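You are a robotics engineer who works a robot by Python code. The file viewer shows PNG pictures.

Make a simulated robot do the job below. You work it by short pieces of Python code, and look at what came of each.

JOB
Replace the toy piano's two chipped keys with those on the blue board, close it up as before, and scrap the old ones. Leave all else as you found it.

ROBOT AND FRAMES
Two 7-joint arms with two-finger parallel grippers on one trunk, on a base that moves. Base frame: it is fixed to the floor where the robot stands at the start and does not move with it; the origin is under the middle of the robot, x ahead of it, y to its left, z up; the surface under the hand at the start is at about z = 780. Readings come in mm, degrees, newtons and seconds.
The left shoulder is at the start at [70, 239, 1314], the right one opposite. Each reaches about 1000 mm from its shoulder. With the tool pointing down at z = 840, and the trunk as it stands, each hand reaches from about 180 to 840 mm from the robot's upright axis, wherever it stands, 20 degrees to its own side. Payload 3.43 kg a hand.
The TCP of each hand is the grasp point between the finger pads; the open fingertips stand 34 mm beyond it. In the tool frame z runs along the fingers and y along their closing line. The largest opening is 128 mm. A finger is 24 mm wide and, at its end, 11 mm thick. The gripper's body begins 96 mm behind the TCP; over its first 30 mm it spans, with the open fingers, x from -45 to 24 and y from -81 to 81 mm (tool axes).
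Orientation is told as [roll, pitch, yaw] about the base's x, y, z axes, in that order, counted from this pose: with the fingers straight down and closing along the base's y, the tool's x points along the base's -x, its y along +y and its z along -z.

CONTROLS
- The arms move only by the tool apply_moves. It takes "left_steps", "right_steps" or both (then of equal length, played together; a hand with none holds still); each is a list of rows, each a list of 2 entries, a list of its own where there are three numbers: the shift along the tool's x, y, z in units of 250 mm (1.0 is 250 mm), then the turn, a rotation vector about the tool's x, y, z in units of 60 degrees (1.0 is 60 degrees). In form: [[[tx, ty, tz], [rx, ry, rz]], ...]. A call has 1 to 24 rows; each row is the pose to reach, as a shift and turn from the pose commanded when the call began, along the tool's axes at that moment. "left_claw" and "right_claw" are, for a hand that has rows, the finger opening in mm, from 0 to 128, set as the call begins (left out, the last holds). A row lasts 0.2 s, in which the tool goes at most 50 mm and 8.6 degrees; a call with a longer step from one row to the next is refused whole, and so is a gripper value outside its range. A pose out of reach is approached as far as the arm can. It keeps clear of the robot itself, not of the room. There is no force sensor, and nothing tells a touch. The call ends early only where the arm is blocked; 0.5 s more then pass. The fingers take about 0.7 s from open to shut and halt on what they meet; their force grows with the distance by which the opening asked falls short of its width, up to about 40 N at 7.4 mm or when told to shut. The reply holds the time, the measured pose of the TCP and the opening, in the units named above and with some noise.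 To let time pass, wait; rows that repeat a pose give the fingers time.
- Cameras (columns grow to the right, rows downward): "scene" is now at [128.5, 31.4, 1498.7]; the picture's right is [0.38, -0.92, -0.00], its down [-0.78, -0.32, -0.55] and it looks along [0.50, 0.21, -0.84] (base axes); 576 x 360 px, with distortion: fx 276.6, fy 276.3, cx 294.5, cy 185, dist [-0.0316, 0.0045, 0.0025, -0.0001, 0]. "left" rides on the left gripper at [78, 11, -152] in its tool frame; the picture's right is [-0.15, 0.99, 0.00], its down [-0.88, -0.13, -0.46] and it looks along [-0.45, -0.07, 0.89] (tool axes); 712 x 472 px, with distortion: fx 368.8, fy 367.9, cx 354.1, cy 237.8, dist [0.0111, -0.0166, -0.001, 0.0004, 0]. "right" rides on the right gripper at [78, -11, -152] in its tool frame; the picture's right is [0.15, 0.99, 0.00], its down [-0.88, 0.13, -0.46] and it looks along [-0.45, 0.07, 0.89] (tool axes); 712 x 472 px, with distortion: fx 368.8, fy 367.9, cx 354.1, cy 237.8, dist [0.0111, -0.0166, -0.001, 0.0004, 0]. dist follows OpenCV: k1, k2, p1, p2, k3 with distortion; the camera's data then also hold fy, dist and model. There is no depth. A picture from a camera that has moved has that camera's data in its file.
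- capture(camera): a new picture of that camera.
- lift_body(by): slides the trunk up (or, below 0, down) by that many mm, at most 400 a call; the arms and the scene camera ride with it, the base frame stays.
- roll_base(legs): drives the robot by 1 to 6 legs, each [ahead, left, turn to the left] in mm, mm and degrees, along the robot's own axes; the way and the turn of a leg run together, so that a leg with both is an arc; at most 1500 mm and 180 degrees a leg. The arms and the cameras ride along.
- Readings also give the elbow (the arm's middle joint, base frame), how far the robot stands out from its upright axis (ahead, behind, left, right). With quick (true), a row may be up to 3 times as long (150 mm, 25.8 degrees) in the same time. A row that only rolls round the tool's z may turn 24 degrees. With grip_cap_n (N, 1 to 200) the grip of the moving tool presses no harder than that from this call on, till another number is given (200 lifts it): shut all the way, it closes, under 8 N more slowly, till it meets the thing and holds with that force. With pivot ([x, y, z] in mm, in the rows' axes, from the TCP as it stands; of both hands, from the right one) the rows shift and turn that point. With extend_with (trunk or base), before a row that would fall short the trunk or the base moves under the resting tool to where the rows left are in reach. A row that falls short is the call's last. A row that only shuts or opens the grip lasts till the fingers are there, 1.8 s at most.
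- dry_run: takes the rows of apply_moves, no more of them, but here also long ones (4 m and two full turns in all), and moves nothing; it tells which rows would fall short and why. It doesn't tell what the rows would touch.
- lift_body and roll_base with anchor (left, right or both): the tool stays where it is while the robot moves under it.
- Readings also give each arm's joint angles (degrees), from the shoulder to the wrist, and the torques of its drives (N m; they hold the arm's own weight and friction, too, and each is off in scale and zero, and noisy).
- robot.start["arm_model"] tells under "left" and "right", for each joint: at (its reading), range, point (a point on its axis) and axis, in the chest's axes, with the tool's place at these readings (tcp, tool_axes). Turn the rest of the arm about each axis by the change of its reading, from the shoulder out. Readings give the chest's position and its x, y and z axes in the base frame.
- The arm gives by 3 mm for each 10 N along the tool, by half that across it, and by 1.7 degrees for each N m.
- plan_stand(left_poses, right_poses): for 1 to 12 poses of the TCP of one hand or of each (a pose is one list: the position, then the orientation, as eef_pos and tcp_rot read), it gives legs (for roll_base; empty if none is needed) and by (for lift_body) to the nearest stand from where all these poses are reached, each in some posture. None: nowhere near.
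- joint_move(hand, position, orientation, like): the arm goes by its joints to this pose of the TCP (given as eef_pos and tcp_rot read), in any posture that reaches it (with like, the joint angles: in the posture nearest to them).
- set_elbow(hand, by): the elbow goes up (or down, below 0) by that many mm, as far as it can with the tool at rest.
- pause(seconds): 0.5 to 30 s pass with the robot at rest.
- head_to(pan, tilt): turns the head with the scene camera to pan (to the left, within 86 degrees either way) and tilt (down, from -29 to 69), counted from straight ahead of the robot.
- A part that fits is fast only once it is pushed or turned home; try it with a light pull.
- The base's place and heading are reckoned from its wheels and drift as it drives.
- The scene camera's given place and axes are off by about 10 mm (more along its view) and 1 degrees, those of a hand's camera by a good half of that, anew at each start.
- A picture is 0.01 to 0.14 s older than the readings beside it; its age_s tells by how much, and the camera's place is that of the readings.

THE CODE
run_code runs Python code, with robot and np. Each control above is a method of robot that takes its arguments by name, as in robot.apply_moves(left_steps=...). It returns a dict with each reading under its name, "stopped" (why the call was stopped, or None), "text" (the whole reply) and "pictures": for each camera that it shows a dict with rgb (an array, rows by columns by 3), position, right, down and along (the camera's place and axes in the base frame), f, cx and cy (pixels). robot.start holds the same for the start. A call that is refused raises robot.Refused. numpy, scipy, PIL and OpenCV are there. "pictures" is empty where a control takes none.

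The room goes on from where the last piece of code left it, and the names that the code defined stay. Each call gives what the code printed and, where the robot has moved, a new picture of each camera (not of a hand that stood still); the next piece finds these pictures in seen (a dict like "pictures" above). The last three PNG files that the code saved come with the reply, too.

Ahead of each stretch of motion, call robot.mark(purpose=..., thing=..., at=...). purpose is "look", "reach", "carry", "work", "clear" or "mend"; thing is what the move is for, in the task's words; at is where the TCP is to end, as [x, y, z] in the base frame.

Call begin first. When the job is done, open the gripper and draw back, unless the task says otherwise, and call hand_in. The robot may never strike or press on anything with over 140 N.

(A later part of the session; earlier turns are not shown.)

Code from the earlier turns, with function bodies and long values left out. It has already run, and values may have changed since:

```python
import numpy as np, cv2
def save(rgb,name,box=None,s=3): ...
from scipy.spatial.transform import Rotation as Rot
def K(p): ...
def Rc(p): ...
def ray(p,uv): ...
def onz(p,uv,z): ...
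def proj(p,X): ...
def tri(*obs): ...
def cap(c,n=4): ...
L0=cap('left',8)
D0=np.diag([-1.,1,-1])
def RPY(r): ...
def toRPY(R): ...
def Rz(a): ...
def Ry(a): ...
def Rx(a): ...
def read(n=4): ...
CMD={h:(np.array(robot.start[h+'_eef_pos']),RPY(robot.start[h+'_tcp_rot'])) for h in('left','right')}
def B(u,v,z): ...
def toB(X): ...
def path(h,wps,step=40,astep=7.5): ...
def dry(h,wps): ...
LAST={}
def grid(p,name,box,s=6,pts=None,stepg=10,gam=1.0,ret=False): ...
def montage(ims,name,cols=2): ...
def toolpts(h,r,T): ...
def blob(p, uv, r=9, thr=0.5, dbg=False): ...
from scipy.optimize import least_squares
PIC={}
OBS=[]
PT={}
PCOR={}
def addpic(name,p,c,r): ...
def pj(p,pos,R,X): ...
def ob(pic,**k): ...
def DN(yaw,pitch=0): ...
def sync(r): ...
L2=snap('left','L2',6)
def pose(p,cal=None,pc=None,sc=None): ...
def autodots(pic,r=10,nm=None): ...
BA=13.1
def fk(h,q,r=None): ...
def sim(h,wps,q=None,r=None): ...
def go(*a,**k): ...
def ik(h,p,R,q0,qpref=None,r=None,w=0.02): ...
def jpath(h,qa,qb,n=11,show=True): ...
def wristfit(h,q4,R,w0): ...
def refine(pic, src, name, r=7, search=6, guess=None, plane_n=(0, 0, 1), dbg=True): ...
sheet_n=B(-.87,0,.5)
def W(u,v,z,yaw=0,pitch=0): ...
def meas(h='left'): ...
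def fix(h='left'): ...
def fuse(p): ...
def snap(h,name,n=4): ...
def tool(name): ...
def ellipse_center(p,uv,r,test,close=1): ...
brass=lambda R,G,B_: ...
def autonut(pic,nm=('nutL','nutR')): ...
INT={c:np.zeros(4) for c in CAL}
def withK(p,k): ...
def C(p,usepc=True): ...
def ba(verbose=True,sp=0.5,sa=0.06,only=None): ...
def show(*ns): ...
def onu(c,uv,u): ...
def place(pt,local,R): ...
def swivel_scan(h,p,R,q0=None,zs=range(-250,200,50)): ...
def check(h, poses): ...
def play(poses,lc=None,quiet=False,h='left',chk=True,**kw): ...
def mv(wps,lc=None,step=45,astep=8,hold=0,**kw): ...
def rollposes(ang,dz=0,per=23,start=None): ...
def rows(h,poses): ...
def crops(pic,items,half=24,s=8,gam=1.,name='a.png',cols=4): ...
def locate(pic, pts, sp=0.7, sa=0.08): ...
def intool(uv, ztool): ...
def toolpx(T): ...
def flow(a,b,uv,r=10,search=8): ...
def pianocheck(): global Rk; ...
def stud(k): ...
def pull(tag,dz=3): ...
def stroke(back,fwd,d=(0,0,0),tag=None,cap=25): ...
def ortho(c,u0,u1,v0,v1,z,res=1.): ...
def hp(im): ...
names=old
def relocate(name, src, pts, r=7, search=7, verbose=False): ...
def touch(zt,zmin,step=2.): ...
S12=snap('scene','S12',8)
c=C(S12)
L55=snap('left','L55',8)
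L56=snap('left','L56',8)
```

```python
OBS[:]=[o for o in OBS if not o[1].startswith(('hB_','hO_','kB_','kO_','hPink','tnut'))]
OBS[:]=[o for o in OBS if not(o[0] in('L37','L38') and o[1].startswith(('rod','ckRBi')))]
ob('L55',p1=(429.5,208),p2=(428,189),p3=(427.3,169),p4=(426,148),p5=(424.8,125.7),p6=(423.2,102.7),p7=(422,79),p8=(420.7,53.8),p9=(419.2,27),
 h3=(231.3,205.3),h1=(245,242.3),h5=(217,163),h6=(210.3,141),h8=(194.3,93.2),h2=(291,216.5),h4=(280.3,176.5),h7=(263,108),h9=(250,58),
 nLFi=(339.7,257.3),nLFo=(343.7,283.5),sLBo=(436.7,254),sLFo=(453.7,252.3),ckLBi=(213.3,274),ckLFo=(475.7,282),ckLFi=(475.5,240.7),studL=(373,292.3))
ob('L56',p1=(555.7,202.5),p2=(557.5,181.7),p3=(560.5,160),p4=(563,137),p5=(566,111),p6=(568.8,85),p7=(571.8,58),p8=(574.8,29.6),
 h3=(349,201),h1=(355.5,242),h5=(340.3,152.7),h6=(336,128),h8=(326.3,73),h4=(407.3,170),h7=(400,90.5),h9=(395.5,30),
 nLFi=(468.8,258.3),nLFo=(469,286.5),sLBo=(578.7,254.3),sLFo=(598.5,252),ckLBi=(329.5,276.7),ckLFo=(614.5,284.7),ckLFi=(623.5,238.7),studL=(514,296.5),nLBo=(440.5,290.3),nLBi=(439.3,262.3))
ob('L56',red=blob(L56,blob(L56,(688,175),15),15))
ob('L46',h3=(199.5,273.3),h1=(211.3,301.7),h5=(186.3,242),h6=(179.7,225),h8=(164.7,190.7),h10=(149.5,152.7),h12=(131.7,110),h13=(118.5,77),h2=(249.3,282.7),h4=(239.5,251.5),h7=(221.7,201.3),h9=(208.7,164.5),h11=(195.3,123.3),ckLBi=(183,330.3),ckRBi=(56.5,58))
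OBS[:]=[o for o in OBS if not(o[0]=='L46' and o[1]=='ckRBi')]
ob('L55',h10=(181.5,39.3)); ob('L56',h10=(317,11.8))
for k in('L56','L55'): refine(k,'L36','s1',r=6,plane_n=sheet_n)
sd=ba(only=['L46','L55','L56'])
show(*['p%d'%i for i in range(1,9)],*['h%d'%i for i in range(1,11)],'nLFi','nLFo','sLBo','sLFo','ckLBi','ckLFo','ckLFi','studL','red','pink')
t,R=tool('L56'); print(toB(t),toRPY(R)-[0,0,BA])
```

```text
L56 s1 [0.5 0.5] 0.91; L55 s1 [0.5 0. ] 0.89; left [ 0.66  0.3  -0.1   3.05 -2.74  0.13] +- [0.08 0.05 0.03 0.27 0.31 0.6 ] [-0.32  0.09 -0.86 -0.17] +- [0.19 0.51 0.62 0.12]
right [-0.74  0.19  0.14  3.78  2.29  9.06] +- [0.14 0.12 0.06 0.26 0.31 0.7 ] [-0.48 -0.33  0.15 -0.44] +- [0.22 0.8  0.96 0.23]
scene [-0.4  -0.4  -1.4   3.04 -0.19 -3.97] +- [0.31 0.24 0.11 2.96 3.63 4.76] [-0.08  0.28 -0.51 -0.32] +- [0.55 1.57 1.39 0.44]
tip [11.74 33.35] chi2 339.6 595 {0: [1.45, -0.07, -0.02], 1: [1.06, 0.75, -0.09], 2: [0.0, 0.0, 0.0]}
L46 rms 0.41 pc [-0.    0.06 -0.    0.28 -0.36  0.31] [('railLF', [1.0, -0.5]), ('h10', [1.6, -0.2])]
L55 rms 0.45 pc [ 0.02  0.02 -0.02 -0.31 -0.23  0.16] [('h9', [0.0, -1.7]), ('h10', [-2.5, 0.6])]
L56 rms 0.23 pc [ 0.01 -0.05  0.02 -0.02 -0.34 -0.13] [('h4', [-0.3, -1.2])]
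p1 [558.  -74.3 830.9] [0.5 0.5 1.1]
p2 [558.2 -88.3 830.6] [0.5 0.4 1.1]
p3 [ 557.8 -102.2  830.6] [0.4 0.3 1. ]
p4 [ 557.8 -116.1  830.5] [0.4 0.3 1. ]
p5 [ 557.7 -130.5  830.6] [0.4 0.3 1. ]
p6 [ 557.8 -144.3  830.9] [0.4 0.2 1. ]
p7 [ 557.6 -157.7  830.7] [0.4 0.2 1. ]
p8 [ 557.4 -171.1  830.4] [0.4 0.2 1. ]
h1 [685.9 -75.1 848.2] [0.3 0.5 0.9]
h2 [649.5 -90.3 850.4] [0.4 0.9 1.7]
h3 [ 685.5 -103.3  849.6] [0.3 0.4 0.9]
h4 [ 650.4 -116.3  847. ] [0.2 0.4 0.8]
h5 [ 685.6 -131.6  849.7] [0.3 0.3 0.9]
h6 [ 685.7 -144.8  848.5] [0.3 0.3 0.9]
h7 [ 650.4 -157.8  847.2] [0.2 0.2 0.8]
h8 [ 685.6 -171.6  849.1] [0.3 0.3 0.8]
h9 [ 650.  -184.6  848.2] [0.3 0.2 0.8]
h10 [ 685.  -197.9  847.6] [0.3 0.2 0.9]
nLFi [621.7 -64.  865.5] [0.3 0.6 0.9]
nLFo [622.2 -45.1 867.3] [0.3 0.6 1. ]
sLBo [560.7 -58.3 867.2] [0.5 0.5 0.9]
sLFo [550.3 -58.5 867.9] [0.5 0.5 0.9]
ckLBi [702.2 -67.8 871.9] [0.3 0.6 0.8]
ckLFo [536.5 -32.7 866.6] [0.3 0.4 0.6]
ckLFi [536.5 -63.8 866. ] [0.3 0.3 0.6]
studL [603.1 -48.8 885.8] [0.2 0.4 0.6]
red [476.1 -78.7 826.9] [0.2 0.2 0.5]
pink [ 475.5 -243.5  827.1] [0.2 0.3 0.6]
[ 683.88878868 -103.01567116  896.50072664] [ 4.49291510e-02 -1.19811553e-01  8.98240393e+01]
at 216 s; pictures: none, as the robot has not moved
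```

```python
OBS[:]=[o for o in OBS if not((o[0]=='L55' and o[1] in('h10','h9')) or o[1]=='ckLBi' or (o[0]=='L46' and o[1]=='railLF'))]
sd=ba(False)
def gaps(c,u0,u1,z=825.,v0=-255,v1=-66):
    im=ortho(c,u0,u1,v0,v1,z,.1).astype(np.float32).mean(2); pr=np.median(im,0); from scipy.signal import find_peaks
    sm=cv2.GaussianBlur(pr[None],(0,0),2)[0]; bg=cv2.medianBlur(np.clip(pr,0,255).astype(np.uint8)[None],61)[0].astype(float); d=(bg-sm)/np.maximum(bg,1)
    pk,_=find_peaks(d,height=.25,distance=60); out=[]
    for k in pk:
        w=np.clip(d[max(k-14,0):k+15]-.08,0,None); ii=np.arange(max(k-14,0),max(k-14,0)+len(w)); out.append(v1-.1*(w*ii).sum()/w.sum())
    return np.round(out,2)
for k in('L55','L56','L46'):
    for u0,u1 in((568,580),(600,612),(628,638)): print(k,u0,gaps(C(k),u0,u1))
print(toB(PT['p3']),toB(PT['h3']))
```

```text
L55 568 [ -66.62  -80.98  -94.75 -109.3  -123.08 -137.43 -150.91 -164.34 -177.88
 -191.31]
L55 600 [ -81.07  -94.84 -109.38 -123.14 -137.53 -151.03 -164.43 -178.   -191.43]
L55 628 [ -94.91 -109.48 -123.22 -137.64 -151.08 -164.52 -178.09 -191.47 -205.07]
L56 568 [ -81.1   -94.89 -109.42 -123.19 -137.56 -151.1  -164.5  -178.06]
L56 600 [ -81.22  -94.99 -109.55 -123.33 -137.7  -151.21 -164.6  -178.19 -191.6 ]
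L56 628 [ -81.35  -95.07 -109.67 -123.41 -137.78 -151.3  -164.72 -178.27 -191.69]
L46 568 [ -80.35  -94.13 -108.65 -122.51 -136.93 -150.48 -163.9  -177.56 -190.99
 -204.56 -217.99 -231.6 ]
L46 600 [-137.05 -150.52 -164.06 -177.62 -191.06 -204.66 -218.14 -231.69]
L46 628 [-108.84 -122.65 -137.15 -150.59 -164.13 -177.68 -191.14 -204.72 -218.2
 -231.84]
[ 557.75075542 -102.17536368  830.50786806] [ 685.57627406 -103.40182482  849.56863924]
at 216 s; pictures: none, as the robot has not moved
```

```python
KY=-0.17
def reloc(name,src,pts,r=6,search=7,show=True):
    d={}
    for n in pts:
        uv=proj(C(name),PT[n])
        if not(r+2<uv[0]<709-r and r+2<uv[1]<335): continue
        if n in names:
            if 17<uv[0]<694 and uv[1]>17:
                try: b=blob(PIC[name],uv,16); b=blob(PIC[name],b,16); d[n]=b; ob(name,**{n:b})
                except Exception: pass
        else:
            for s_ in ([src] if isinstance(src,str) else src):
                if any(o[0]==s_ and o[1]==n for o in OBS):
                    refine(name,s_,n,r=r if n[0]!='h' else 13,search=search,dbg=False); o=[o[2] for o in OBS if o[0]==name and o[1]==n]
                    if o: d[n]=o[0]
                    break
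    p=PIC[name]; q=withK(p,INT[p['cam']]); X=np.array([PT[n] for n in d]); uv=np.array(list(d.values()))
    f=lambda x: np.r_[(pj(q,*pose(p,None,x),X)-uv).ravel()/.35,x/np.array([.08]*3+[PS]*3)]
    s=least_squares(f,np.zeros(6),loss='soft_l1',f_scale=1.5); PCOR[name]=s.x; e=(s.fun[:-6]*.35).reshape(-1,2)
    bad=[n for n,ee in zip(d,e) if np.abs(ee).max()>1.2]; OBS[:]=[o for o in OBS if not(o[0]==name and o[1] in bad)]
    t,R=tool(name)
    if show: print(name,len(d),'pts rms',np.sqrt(np.median(e**2)).round(2),'bad',bad,'pc',s.x.round(2),'tool',toB(t).round(2),(toRPY(Rz(-BA)@R)).round(2))
    return t,R
PS=1.0
FIX=['p1','p2','p4','p5','p6','p7','p8','nLFi','nLFo','sLBo','sLFo','nLBo','ckLFo','ckLFi','studL','h5','h6','h8','h7','h9','h4','red','yel']
FIX=[n for n in FIX if n in PT]
CMD['left']=tool('L56'); G_or=W(685.5,-102.5,864,90+KY)
mv([W(685.5,-102.5,880,90+KY),G_or],step=9)
L57=snap('left','L57',8); t,R=reloc('L57','L56',FIX)
grid(L57,'a.png',(300,160,420,270),10,toolpx([[0,0,14.5]]),10,gam=.7)
```

```text
t 217.5 B [ 687.4 -103.9  864.2] rpy [-0.1, 0.4, 103.5] err [ 1.9 -1.4  0.2] [-0.4 -0.2  0.6] gap 21.7 q [79.0, 12.9, -106.1, 72.9, -95.5, 68.7, -14.1] elb [ 572.  196. 1226.] tq [31.23, -2.46, 10.11, 4.28, 0.19, -0.1, 0.65]
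L57 18 pts rms 0.23 bad ['h4'] pc [ 0.01 -0.04  0.03  0.54 -0.19  0.25] tool [ 687.35 -103.81  864.76] [-8.000e-02  3.800e-01  9.035e+01]
at 217 s; pictures: scene, left, a.png
```

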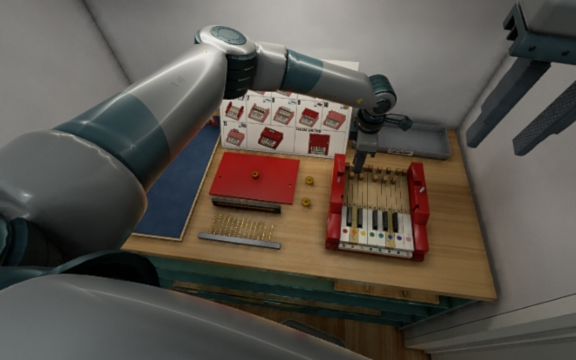

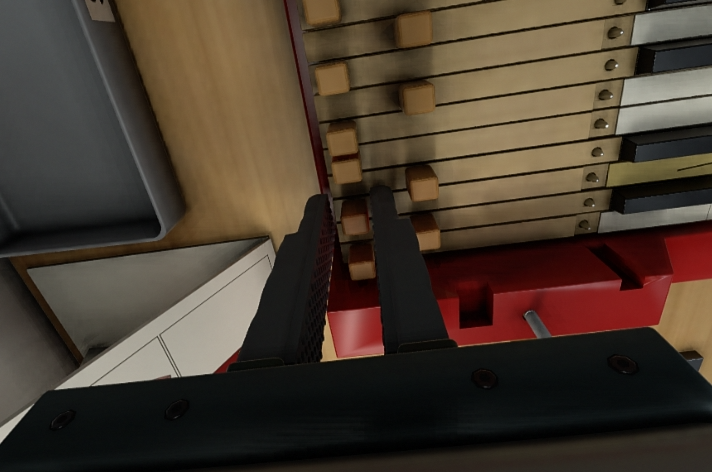

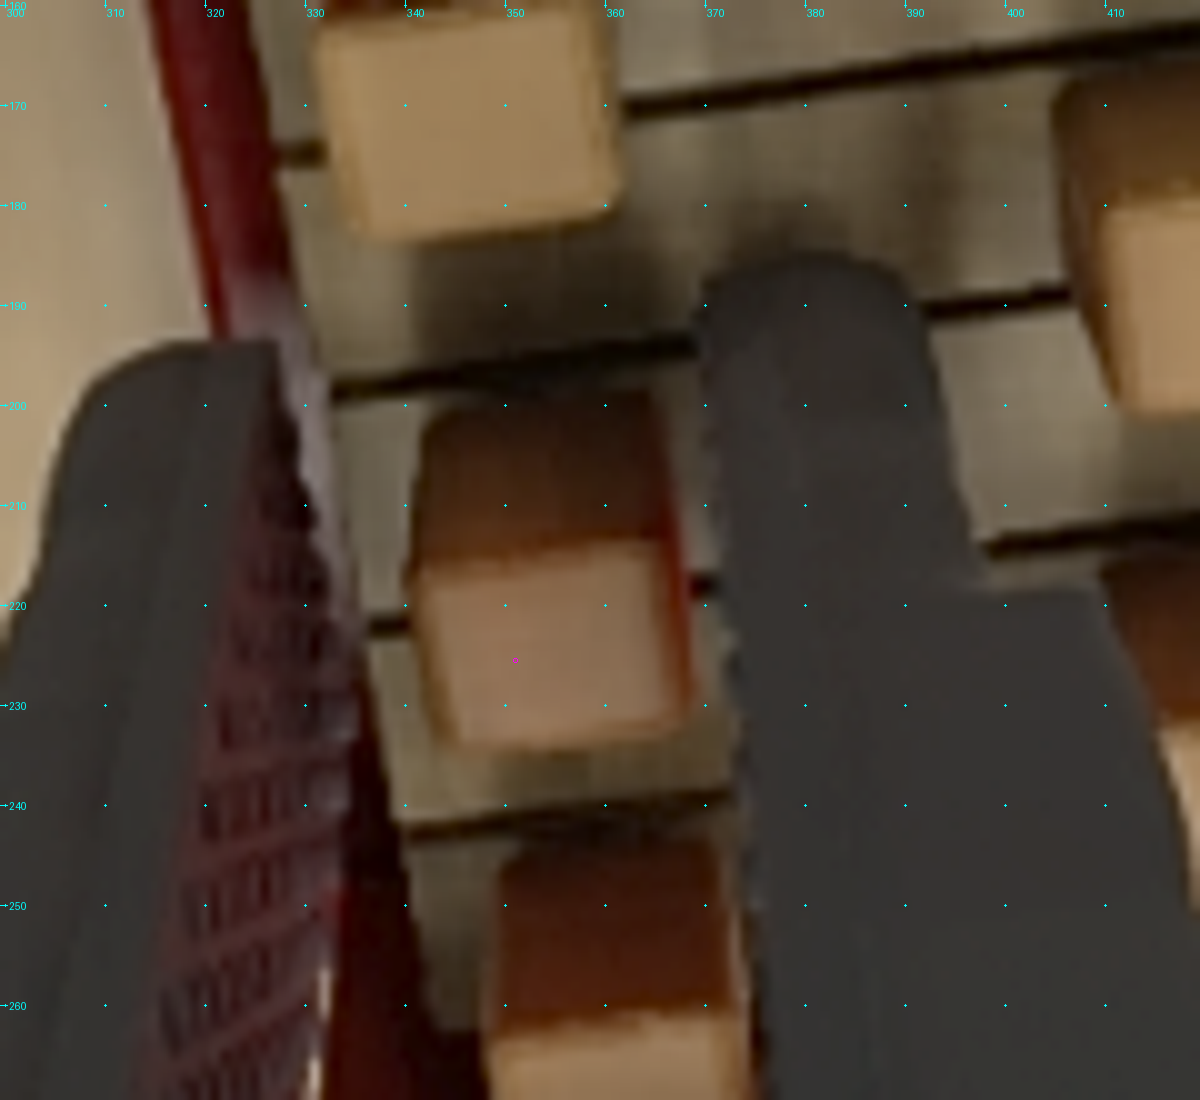

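```python
NP=[0]
def look(src,pts=None,n=5):
    NP[0]+=1; name='K%d'%NP[0]; snap('left',name,n); t,R=reloc(name,src,pts or FIX); return name,t,R
def err(tgt,t,R): return toB(t-tgt[0]),np.degrees(Rot.from_matrix(Rz(-BA)@R@tgt[1].T@Rz(BA)).as_rotvec())
def trim(tgt,t,R,gain=1.,lc=None,**kw):
    # shift the commanded pose by the measured error
    p,Rc_=CMD['left']; dR=Rot.from_rotvec(Rot.from_matrix(tgt[1]@R.T).as_rotvec()*gain).as_matrix()
    play([(p+(tgt[0]-t)*gain,dR@Rc_)],lc=lc,quiet=True,chk=False,**kw)
trim(G_or,t,R)
k,t,R=look('L57'); print(k,[e.round(2) for e in err(G_or,t,R)])
```

```text
K1 17 pts rms 0.19 bad [] pc [ 0.01  0.    0.    1.21  0.04 -0.52] tool [ 685.12 -102.75  863.47] [ 3.000e-02 -3.000e-02  8.985e+01]
K1 [array([-0.38, -0.25, -0.53]), array([0.03, 0.03, 0.02])]
at 218 s; pictures: scene
```

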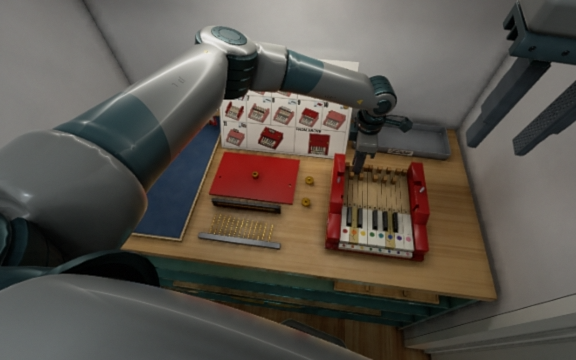

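```python
def trunk(by):
    r=robot.lift_body(by=float(by)); z0=LAST['chest position'][2]; LAST.clear(); LAST.update(r)
    for h in CMD: CMD[h]=(CMD[h][0]+[0,0,by],CMD[h][1])
    print('trunk',by,'t',r['t'],'stopped',r['stopped'],'chest dz',round(r['chest position'][2]-z0,1),'B',toB(r['left_eef_pos']).round(1),'tq',r['left_joint torques'],'travel',r['trunk travel left (down, up)'])
play([CMD['left']],lc=0,grip_cap_n=32)
kOa,tOa,ROa=look('K1')
robot.mark(purpose='work',thing='lift the chipped orange key off its pins',at=list(G_or[0]+[0,0,40]))
trunk(8)
kOb,t,R=look(kOa)
montage([grid(PIC[k],None,(320,120,712,260),4,None,20,gam=.7,ret=1) for k in('K1',kOa,kOb)],'a.png',1)
```

```text
t 219.0 B [ 684.2 -101.5  864.3] rpy [0.0, -0.1, 102.9] err [ 0.5 -0.3  1.1] [-0.3 -0.1  0.5] gap 13.0 q [79.0, 12.7, -106.3, 72.8, -95.4, 69.2, -14.4] elb [ 576.  195. 1224.] tq [30.56, -3.59, 10.3, 3.9, 0.29, 0.0, 0.64]
K2 17 pts rms 0.24 bad [] pc [ 0.06  0.   -0.01  1.2   0.38 -0.15] tool [ 685.34 -102.47  863.85] [ 6.000e-02 -6.000e-02  8.987e+01]
trunk 8 t 219.7 stopped None chest dz 5.2 B [ 685.5 -101.2  872.2] tq [31.42, -3.58, 10.66, 4.17, 0.39, 0.07, 0.58] travel [-803.0, 137.0]
K3 17 pts rms 0.17 bad [] pc [ 0.09  0.   -0.02  0.6  -0.42  0.04] tool [ 685.71 -102.19  871.86] [ 7.000e-02 -5.000e-02  8.987e+01]
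at 220 s; pictures: scene, right, left, a.png
```

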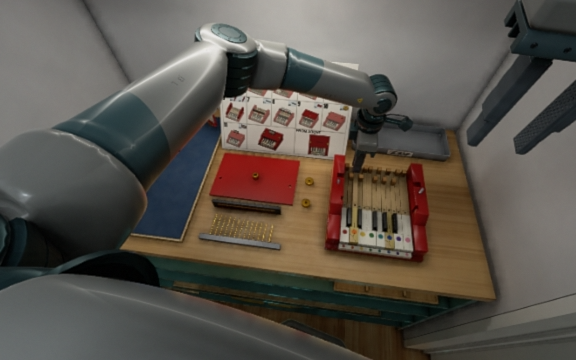

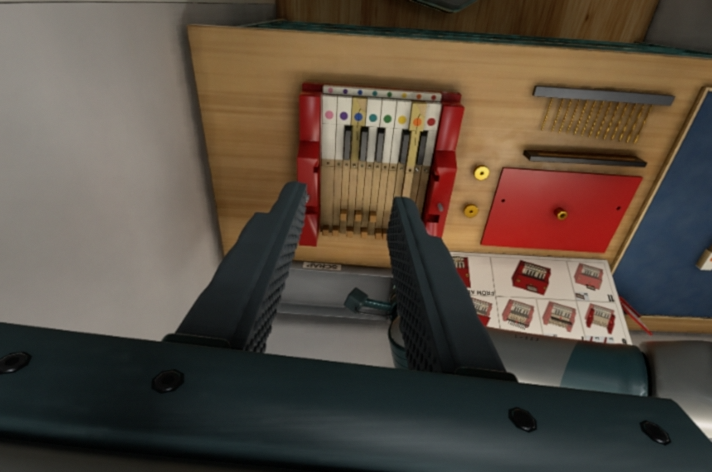

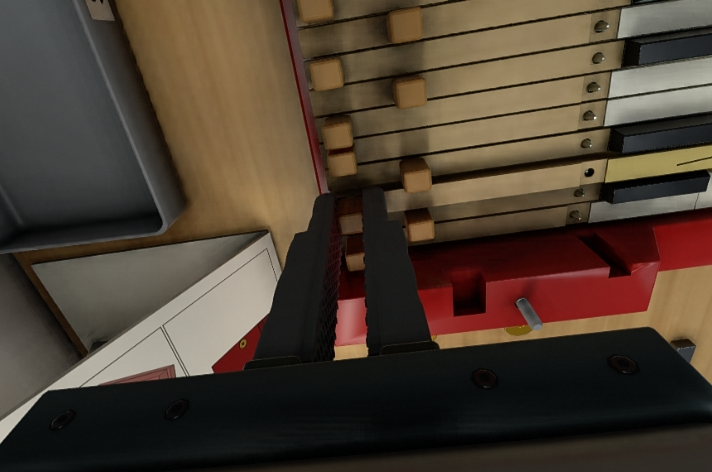

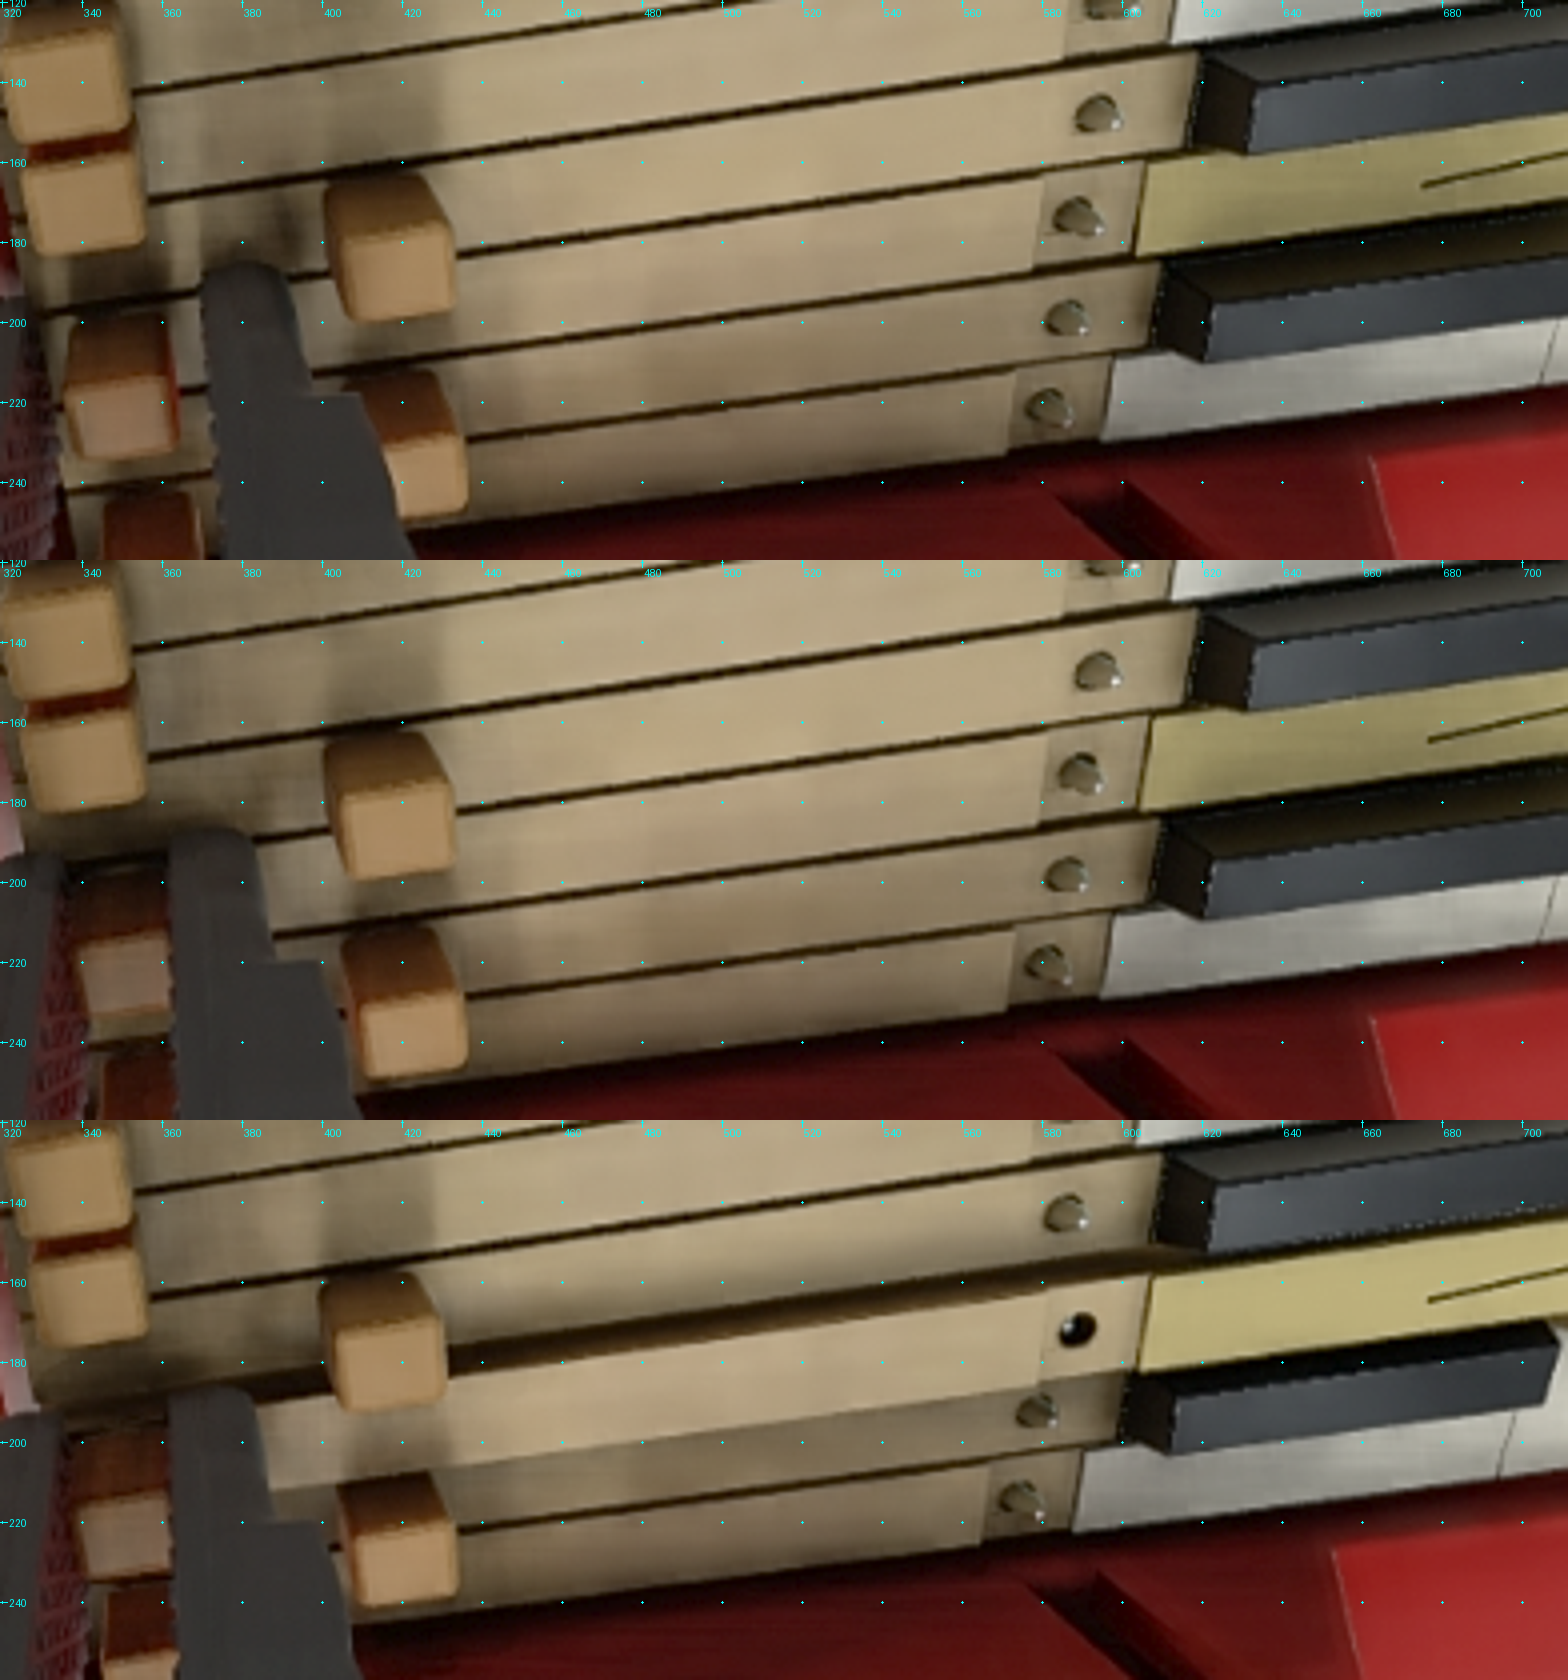

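```python
trunk(16); kOc,t,R=look(kOa)
trunk(26); kOd,t,R=look('L56')
R13=snap('right','R13',8); S13=snap('scene','S13',8)
montage([grid(PIC[k],None,(320,100,712,240),4,None,20,gam=.7,ret=1) for k in(kOc,kOd)],'a.png',1)
montage([grid(R13,None,(370,70,470,250),6,None,20,gam=.7,ret=1),grid(S13,None,(320,150,400,270),9,None,20,gam=.7,ret=1)],'b.png')
```

```text
trunk 16 t 220.8 stopped None chest dz 18.0 B [ 686.  -102.3  887.5] tq [31.73, -3.39, 10.25, 4.66, 0.31, 0.16, 0.65] travel [-819.0, 121.0]
K4 15 pts rms 0.17 bad [] pc [ 0.05  0.03 -0.01  0.65  0.39 -0.81] tool [ 686.39 -102.2   886.96] [ 7.000e-02 -7.000e-02  8.986e+01]
trunk 26 t 221.9 stopped None chest dz 24.7 B [ 686.1 -102.9  912.6] tq [31.9, -2.67, 9.92, 4.35, 0.42, 0.17, 0.7] travel [-845.0, 95.0]
K5 19 pts rms 0.1 bad ['red'] pc [-0.01 -0.06 -0.01  0.21  0.59  0.68] tool [ 685.64 -102.58  912.97] [ 0.12 -0.13 89.84]
at 222 s; pictures: scene, right, left, a.png, b.png
```

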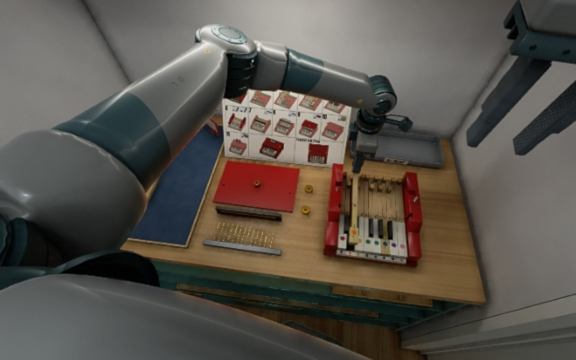

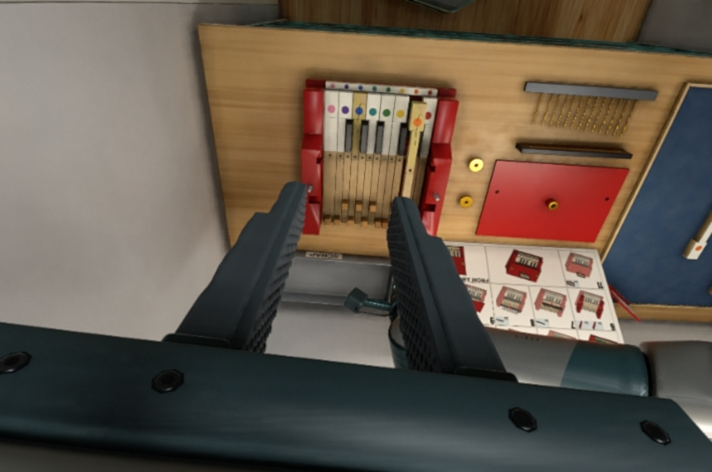

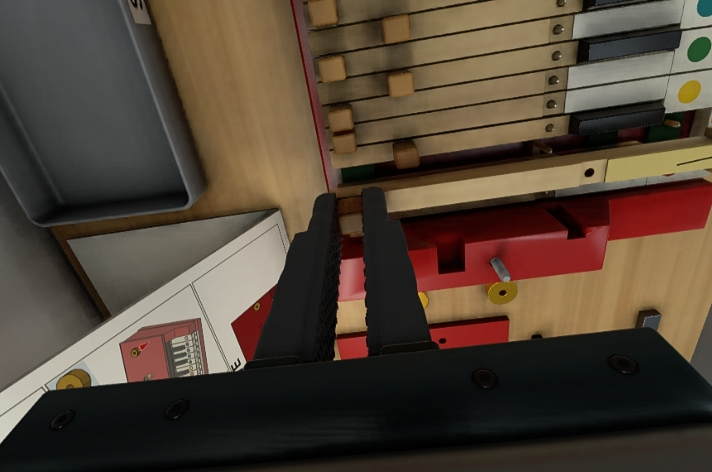

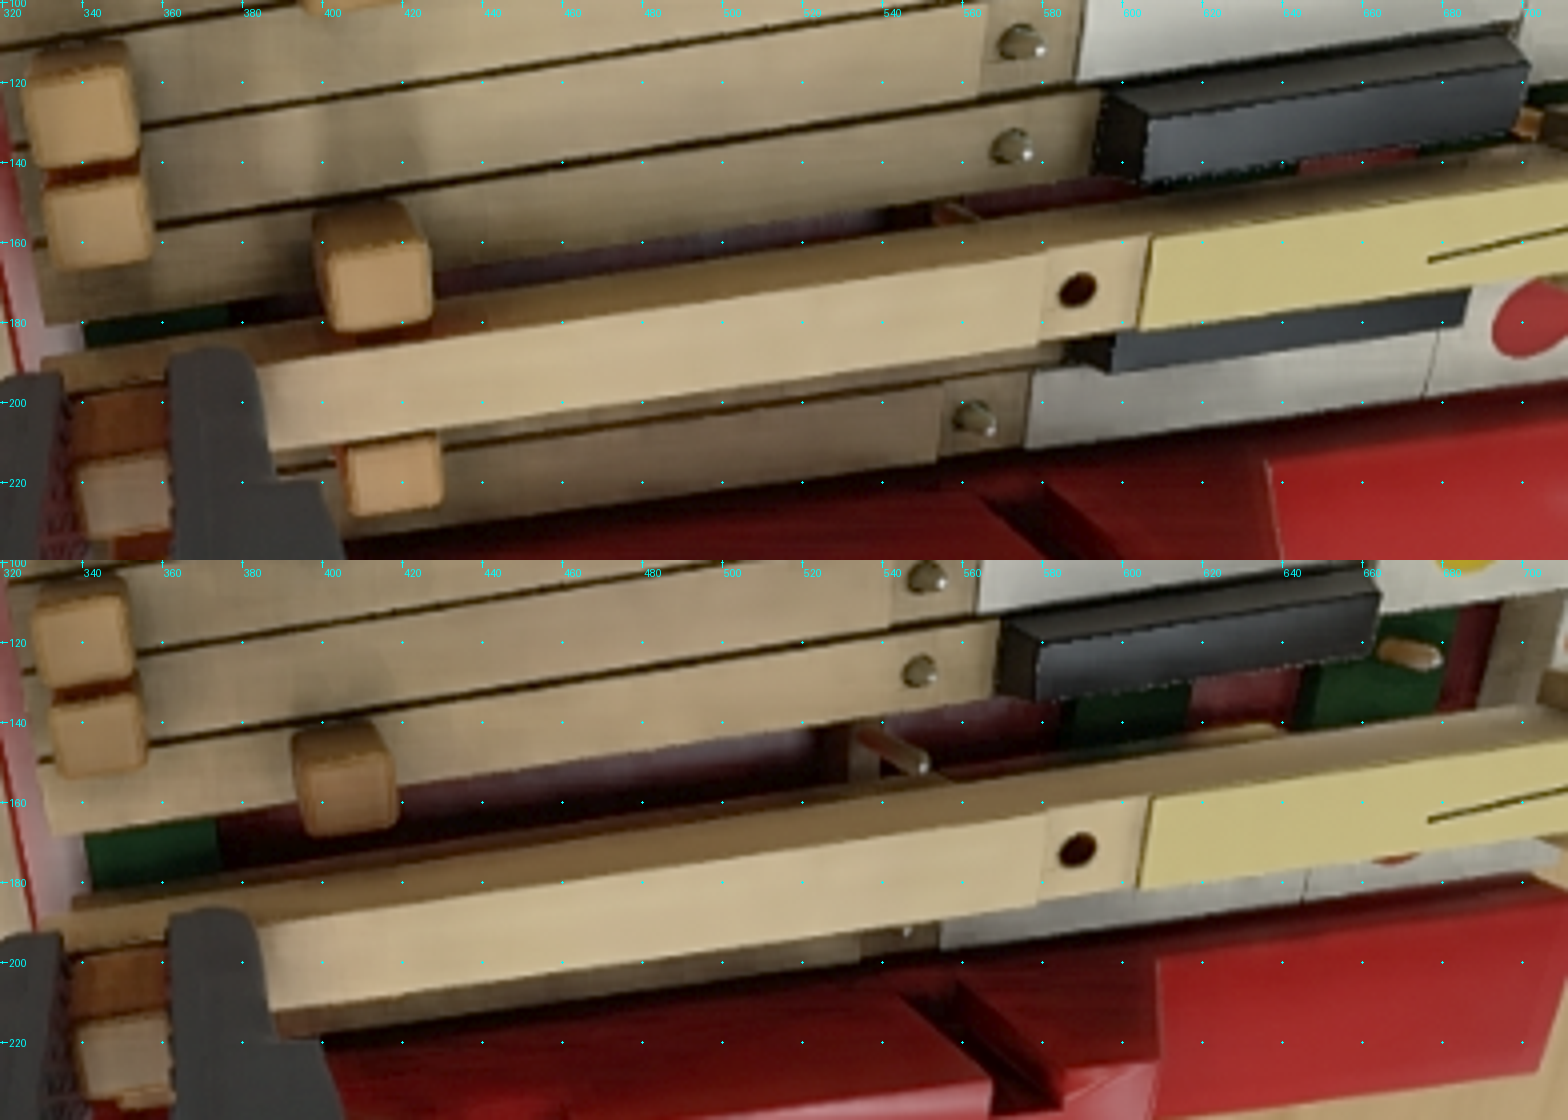

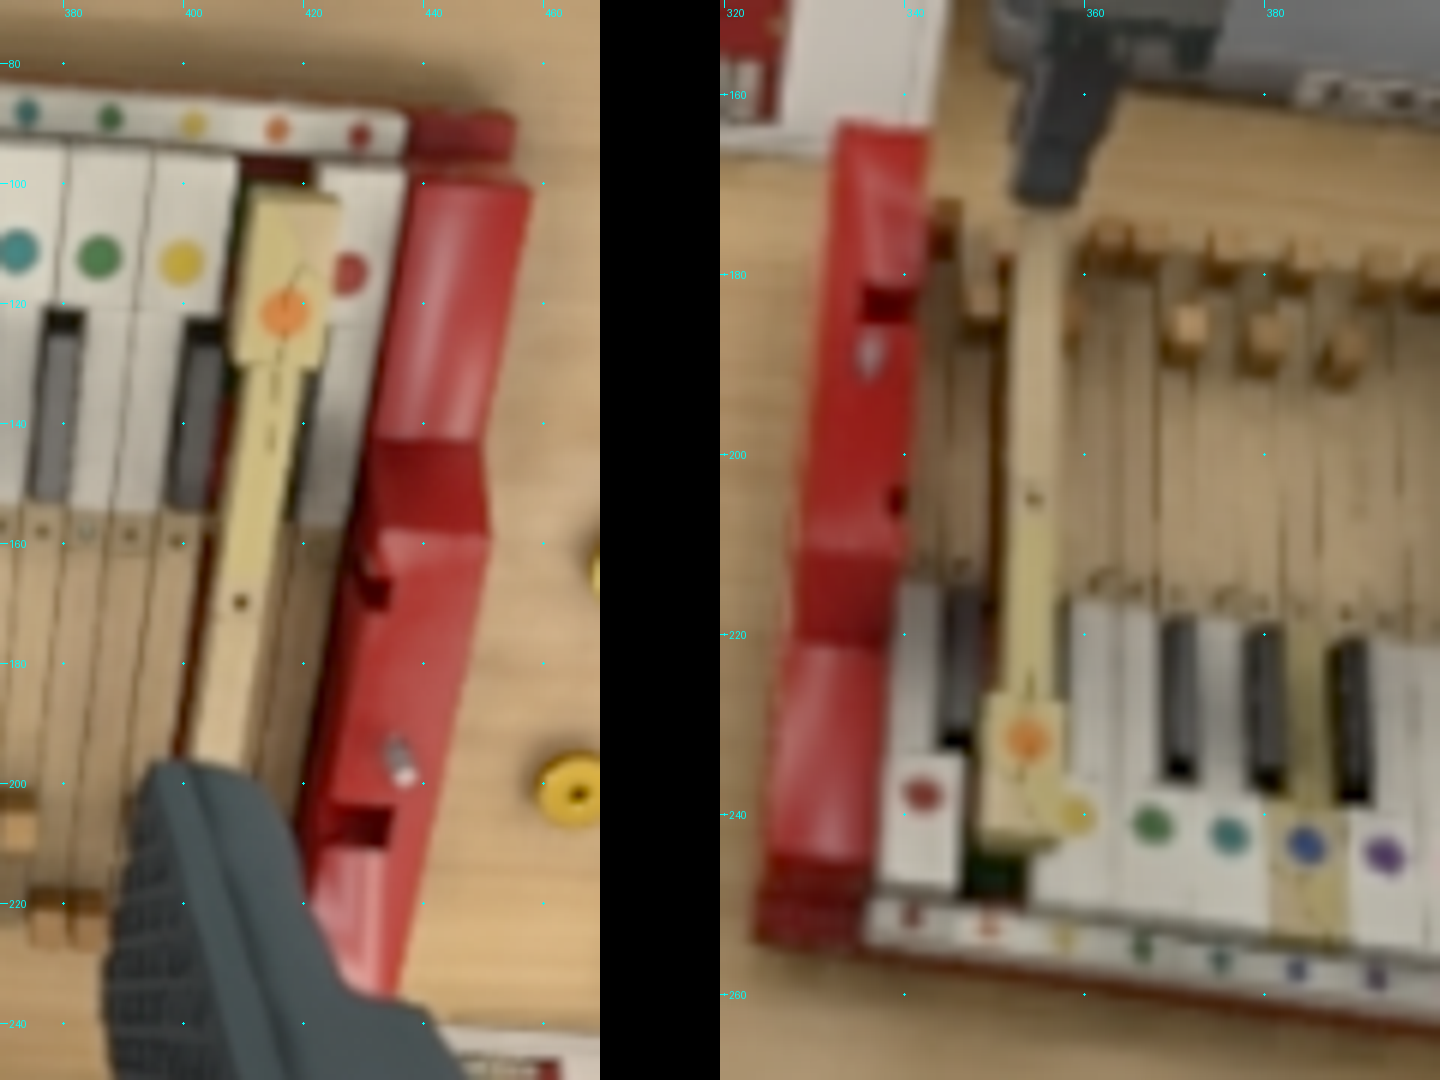

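```python
def Wk(u,v,z,yaw=90,tip=0): return (B(u,v,z),Rz(BA)@Ry(tip)@Rz(yaw)@D0)
robot.mark(purpose='carry',thing='chipped orange key to the blue board',at=list(B(700,420,843)))
CMD['left']=tool(kOd)
w=[Wk(685,-102,965),Wk(690,0,970),Wk(700,380,930,90,-.8),Wk(700,420,890,90,-.8),Wk(700,420,855,90,-.8)]
sim('left',w); mv(w,step=40)
kB1=snap('left','B1',4)
fix(); T0=np.array(LAST['left_joint torques']); p,R=CMD['left']; CMD['left']=(p,R)
touch(845,837,2.5)
snap('left','B2',4); print(flow('B1','B2',(589,171.5),r=8))
```

```text
left elbow v extreme 540.0 worst swivel 549.0 miss 0.0 dist 652.0 q end [  74.   62. -112.   78.  -91.   53.  -59.]
t 227.0 B [702.8 418.8 855.9] rpy [-1.1, -0.3, 102.7] err [ 2.8 -1.2  0.9] [ 0.4 -0.2 -0.4] gap 13.0 q [74.0, 62.2, -110.9, 78.7, -92.2, 53.4, -58.4] elb [ 444.  534. 1293.] tq [21.85, 4.22, 10.17, 3.05, 0.35, 0.11, 0.62]
cmd 845 z 844.9 dtq [-0.4 -0.7 -0.7  0.  -0.2 -0.2]
cmd 842.5 z 842.8 dtq [-0.6 -0.6 -1.2  0.1 -0.1 -0.1]
cmd 840.0 z 841.0 dtq [-1.7 -0.5 -1.2 -0.3  0.  -0.3]
cmd 837.5 z 840.7 dtq [-2.7 -1.5 -1.9  0.4 -0.  -0.5]
(array([1.75, 1.25]), 0.99)
at 229 s; pictures: scene, left
```

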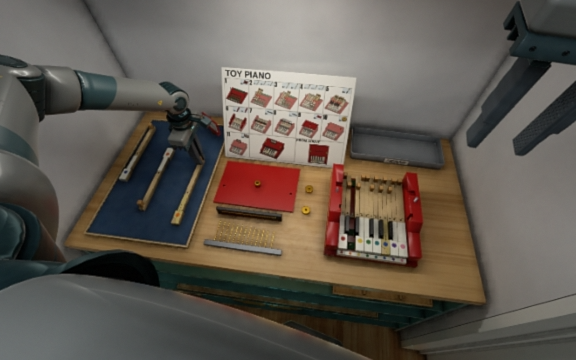

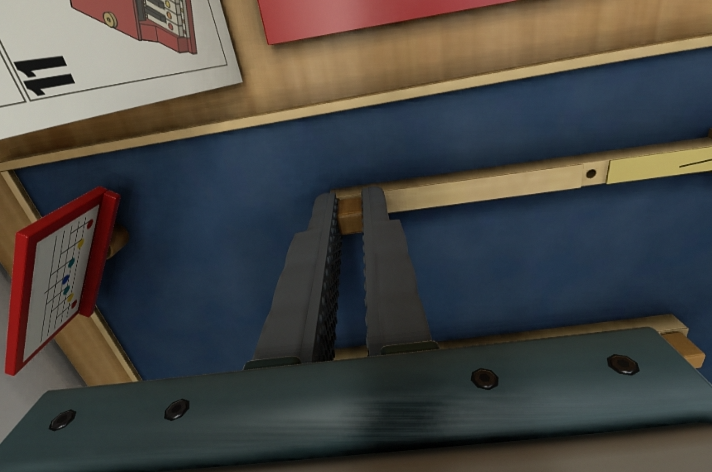

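```python
robot.mark(purpose='clear',thing='chipped orange key on the blue board',at=list(B(700,420,885)))
p,R=CMD['left']; OLD_or=(np.r_[p[:2],840.5],R)
play([OLD_or],quiet=True); mv([OLD_or],lc=26); snap('left','B3',4); OLD_or_meas=meas()
robot.mark(purpose='reach',thing='new orange key, by its hammer',at=list(B(505,543,841)))
w=[Wk(700,420,885,95),Wk(600,500,890,190),Wk(540,543,888,270)]
sim('left',w); mv(w)
snap('left','B4',8)
grid(PIC['B4'],'a.png',(240,80,712,300),4,None,20,gam=.8)
```

```text
t 230.5 B [700.8 419.  840.5] rpy [-1.1, 0.1, 102.8] err [-2.   0.2  0. ] [-0.4 -0.1  0.1] gap 26.0 q [72.0, 61.3, -110.5, 77.0, -91.6, 51.6, -59.3] elb [ 448.  527. 1282.] tq [20.87, 4.51, 8.97, 3.72, 0.25, -0.09, 0.73]
left elbow v extreme 631.0 worst swivel 635.0 miss 0.0 dist 638.0 q end [  72.   87. -112.   98.  -98.   51.  117.]
t 235.9 B [539.1 543.5 887.7] rpy [-0.3, -0.3, -76.7] err [-0.9  0.5 -0.3] [-0.4  0.2  0.2] gap 26.0 q [68.6, 87.9, -107.7, 98.6, -97.5, 51.5, 116.5] elb [ 290.  630. 1338.] tq [10.72, 6.76, 9.6, 3.63, 0.15, 0.02, 0.77]
at 236 s; pictures: scene, left, a.png
```

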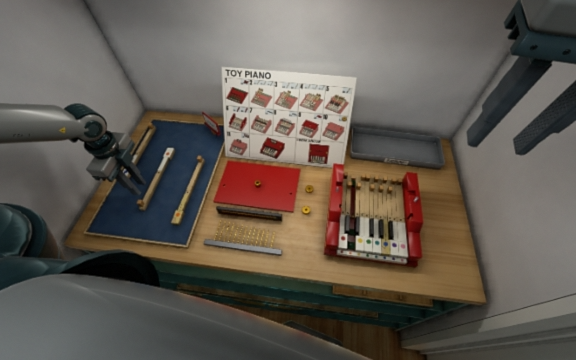

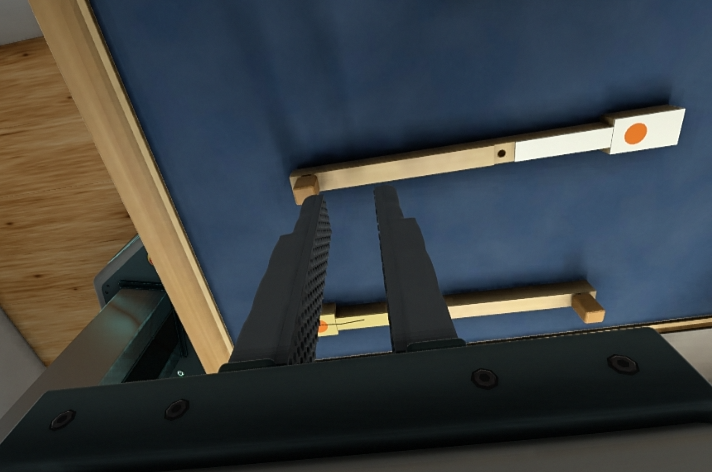

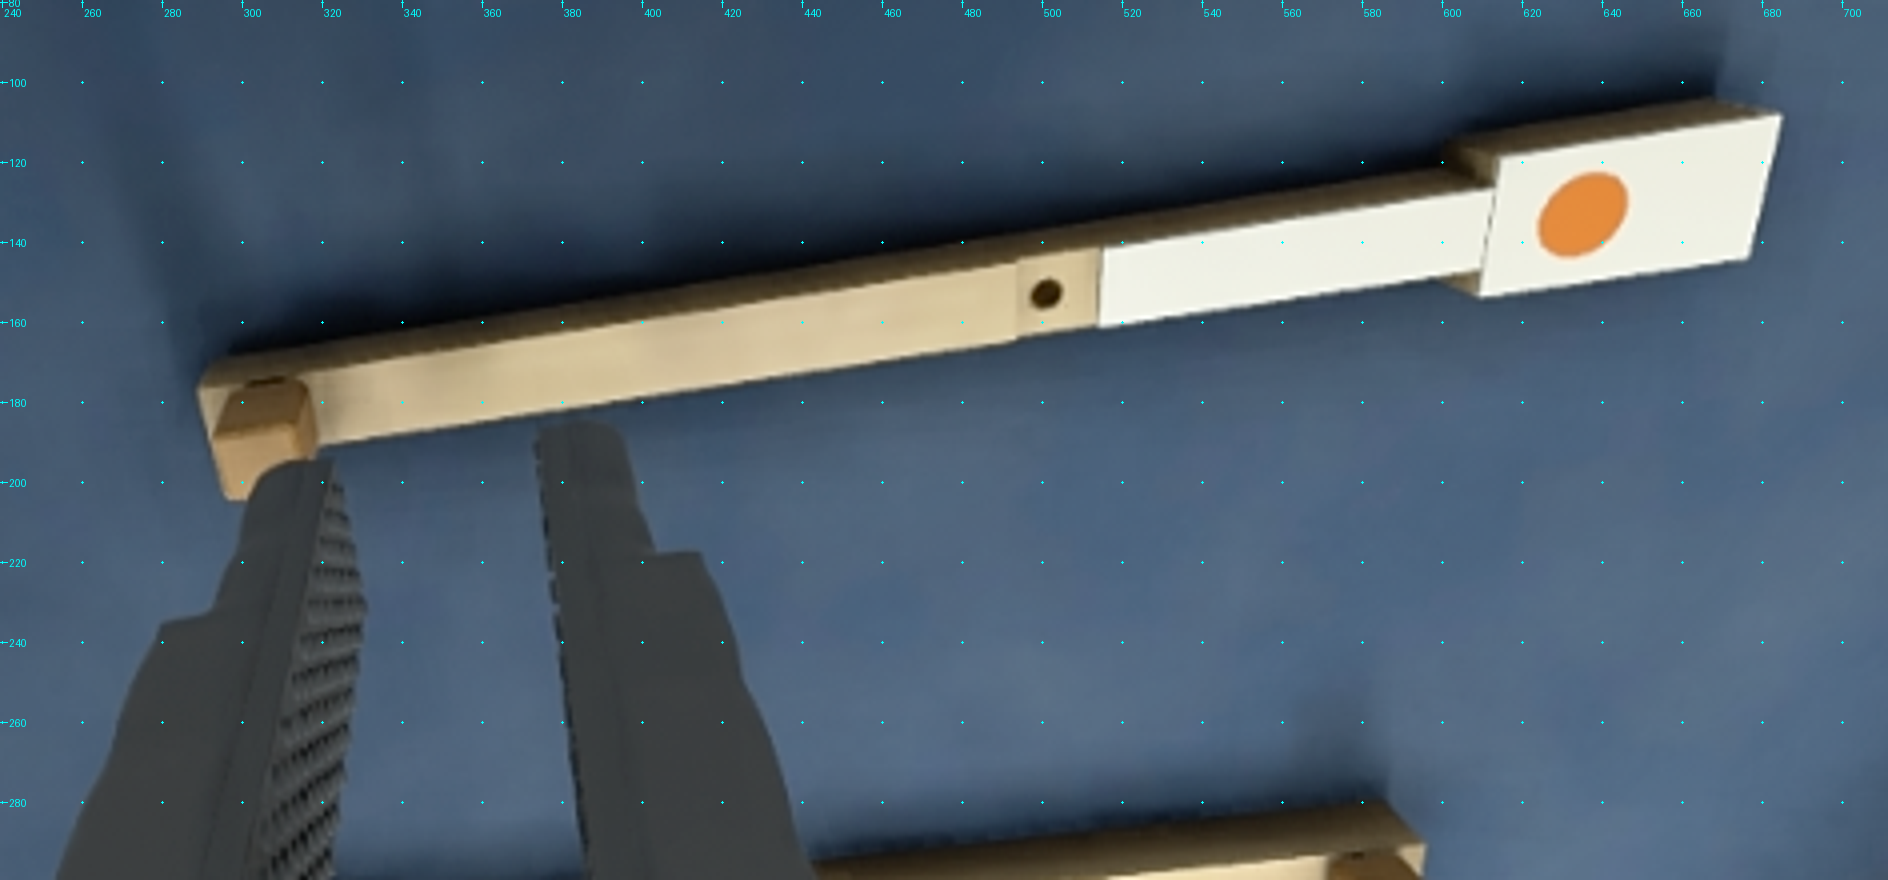

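```python
def darkblob(p,uv,r=7):
    x,y=int(round(uv[0])),int(round(uv[1])); im=p['rgb'][y-r:y+r+1,x-r:x+r+1].astype(float).mean(2)
    bg=np.median(np.r_[im[0],im[-1],im[:,0],im[:,-1]]); w=np.clip((0.75*bg-im)/(0.4*bg),0,1); yy,xx=np.mgrid[-r:r+1,-r:r+1]; w*=(xx**2+yy**2<=r*r)
    return np.array([x+(w*xx).sum()/w.sum(),y+(w*yy).sum()/w.sum()]),np.sqrt(w.sum()/np.pi)
hO,rad=darkblob(PIC[kOd],(589,171.5)); print('old hole px',hO,rad)
for z in(825.,825.5,826): print(toB(onz(C(kOa),hO,z)))
print('rear end',toB(onz(C('L56'),(328.3,179.3),823.5)),toB(onz(C('L55'),(223.5,186),823.5)))
c=C('B4'); hN,rad=darkblob(PIC['B4'],(501,152.7),6); print(hN,rad)
dN=blob(PIC['B4'],(635.5,133),17); print(dN)
for z in(800,801.5,803):
    pts=[toB(onz(c,uv,zz)) for uv,zz in[(hN,z),(dN,z+1),((288.8,176.3),z),((493.3,144.8),z),((493.3,164),z),((319,190.7),z),((684.8,107.8),z+1),((676.8,143.8),z+1)]]
    print(z,np.round(pts,1).tolist(),'hole-dot',np.linalg.norm((pts[0]-pts[1])[:2]).round(1))
print('piano hole-dot',toB(onz(C(kOa),hO,825.5))[0]-toB(PT['yel'])[0])
print('hammer',toB(onz(c,(304,195),826.5)))
```

```text
old hole px [588.87071305 172.21812468] 4.619587177548174
[ 557.55870888 -102.65639624  825.        ]
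[ 557.85752703 -102.8659189   825.5       ]
[ 558.15634518 -103.07544156  826.        ]
rear end [ 698.26707498 -109.38369495  823.5       ] [ 697.93346285 -108.99284522  823.5       ]
[501.09170806 153.08349234] 3.804397183457812
[635.27174682 133.22484972]
800 [[637.0, 546.3, 800.0], [719.9, 547.3, 801.0], [496.4, 551.0, 800.0], [631.8, 552.6, 800.0], [632.2, 539.7, 800.0], [514.6, 537.9, 800.0], [747.2, 559.1, 801.0], [747.9, 536.5, 801.0]] hole-dot 82.9
801.5 [[636.5, 546.8, 801.5], [718.8, 547.8, 802.5], [496.7, 551.5, 801.5], [631.4, 553.0, 801.5], [631.7, 540.2, 801.5], [514.8, 538.4, 801.5], [746.0, 559.5, 802.5], [746.6, 537.1, 802.5]] hole-dot 82.3
803 [[636.0, 547.3, 803.0], [717.8, 548.3, 804.0], [497.1, 551.9, 803.0], [630.9, 553.5, 803.0], [631.2, 540.7, 803.0], [515.1, 539.0, 803.0], [744.8, 559.9, 804.0], [745.4, 537.7, 804.0]] hole-dot 81.8
piano hole-dot 81.90563602780793
hammer [509.23666486 546.10254408 826.5       ]
at 236 s; pictures: none, as the robot has not moved
```

```python
import inspect
print(FIX)
save(PIC['B4']['rgb'],'a.png',None,2); save(PIC['K2']['rgb'],'b.png',None,2); save(PIC['K5']['rgb'],'c.png',None,2)
```

```text
['p1', 'p2', 'p4', 'p5', 'p6', 'p7', 'p8', 'nLFi', 'nLFo', 'sLBo', 'sLFo', 'ckLFo', 'ckLFi', 'studL', 'h5', 'h6', 'h8', 'h7', 'h9', 'h4', 'red', 'yel']
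at 236 s; pictures: a.png, b.png, c.png
```

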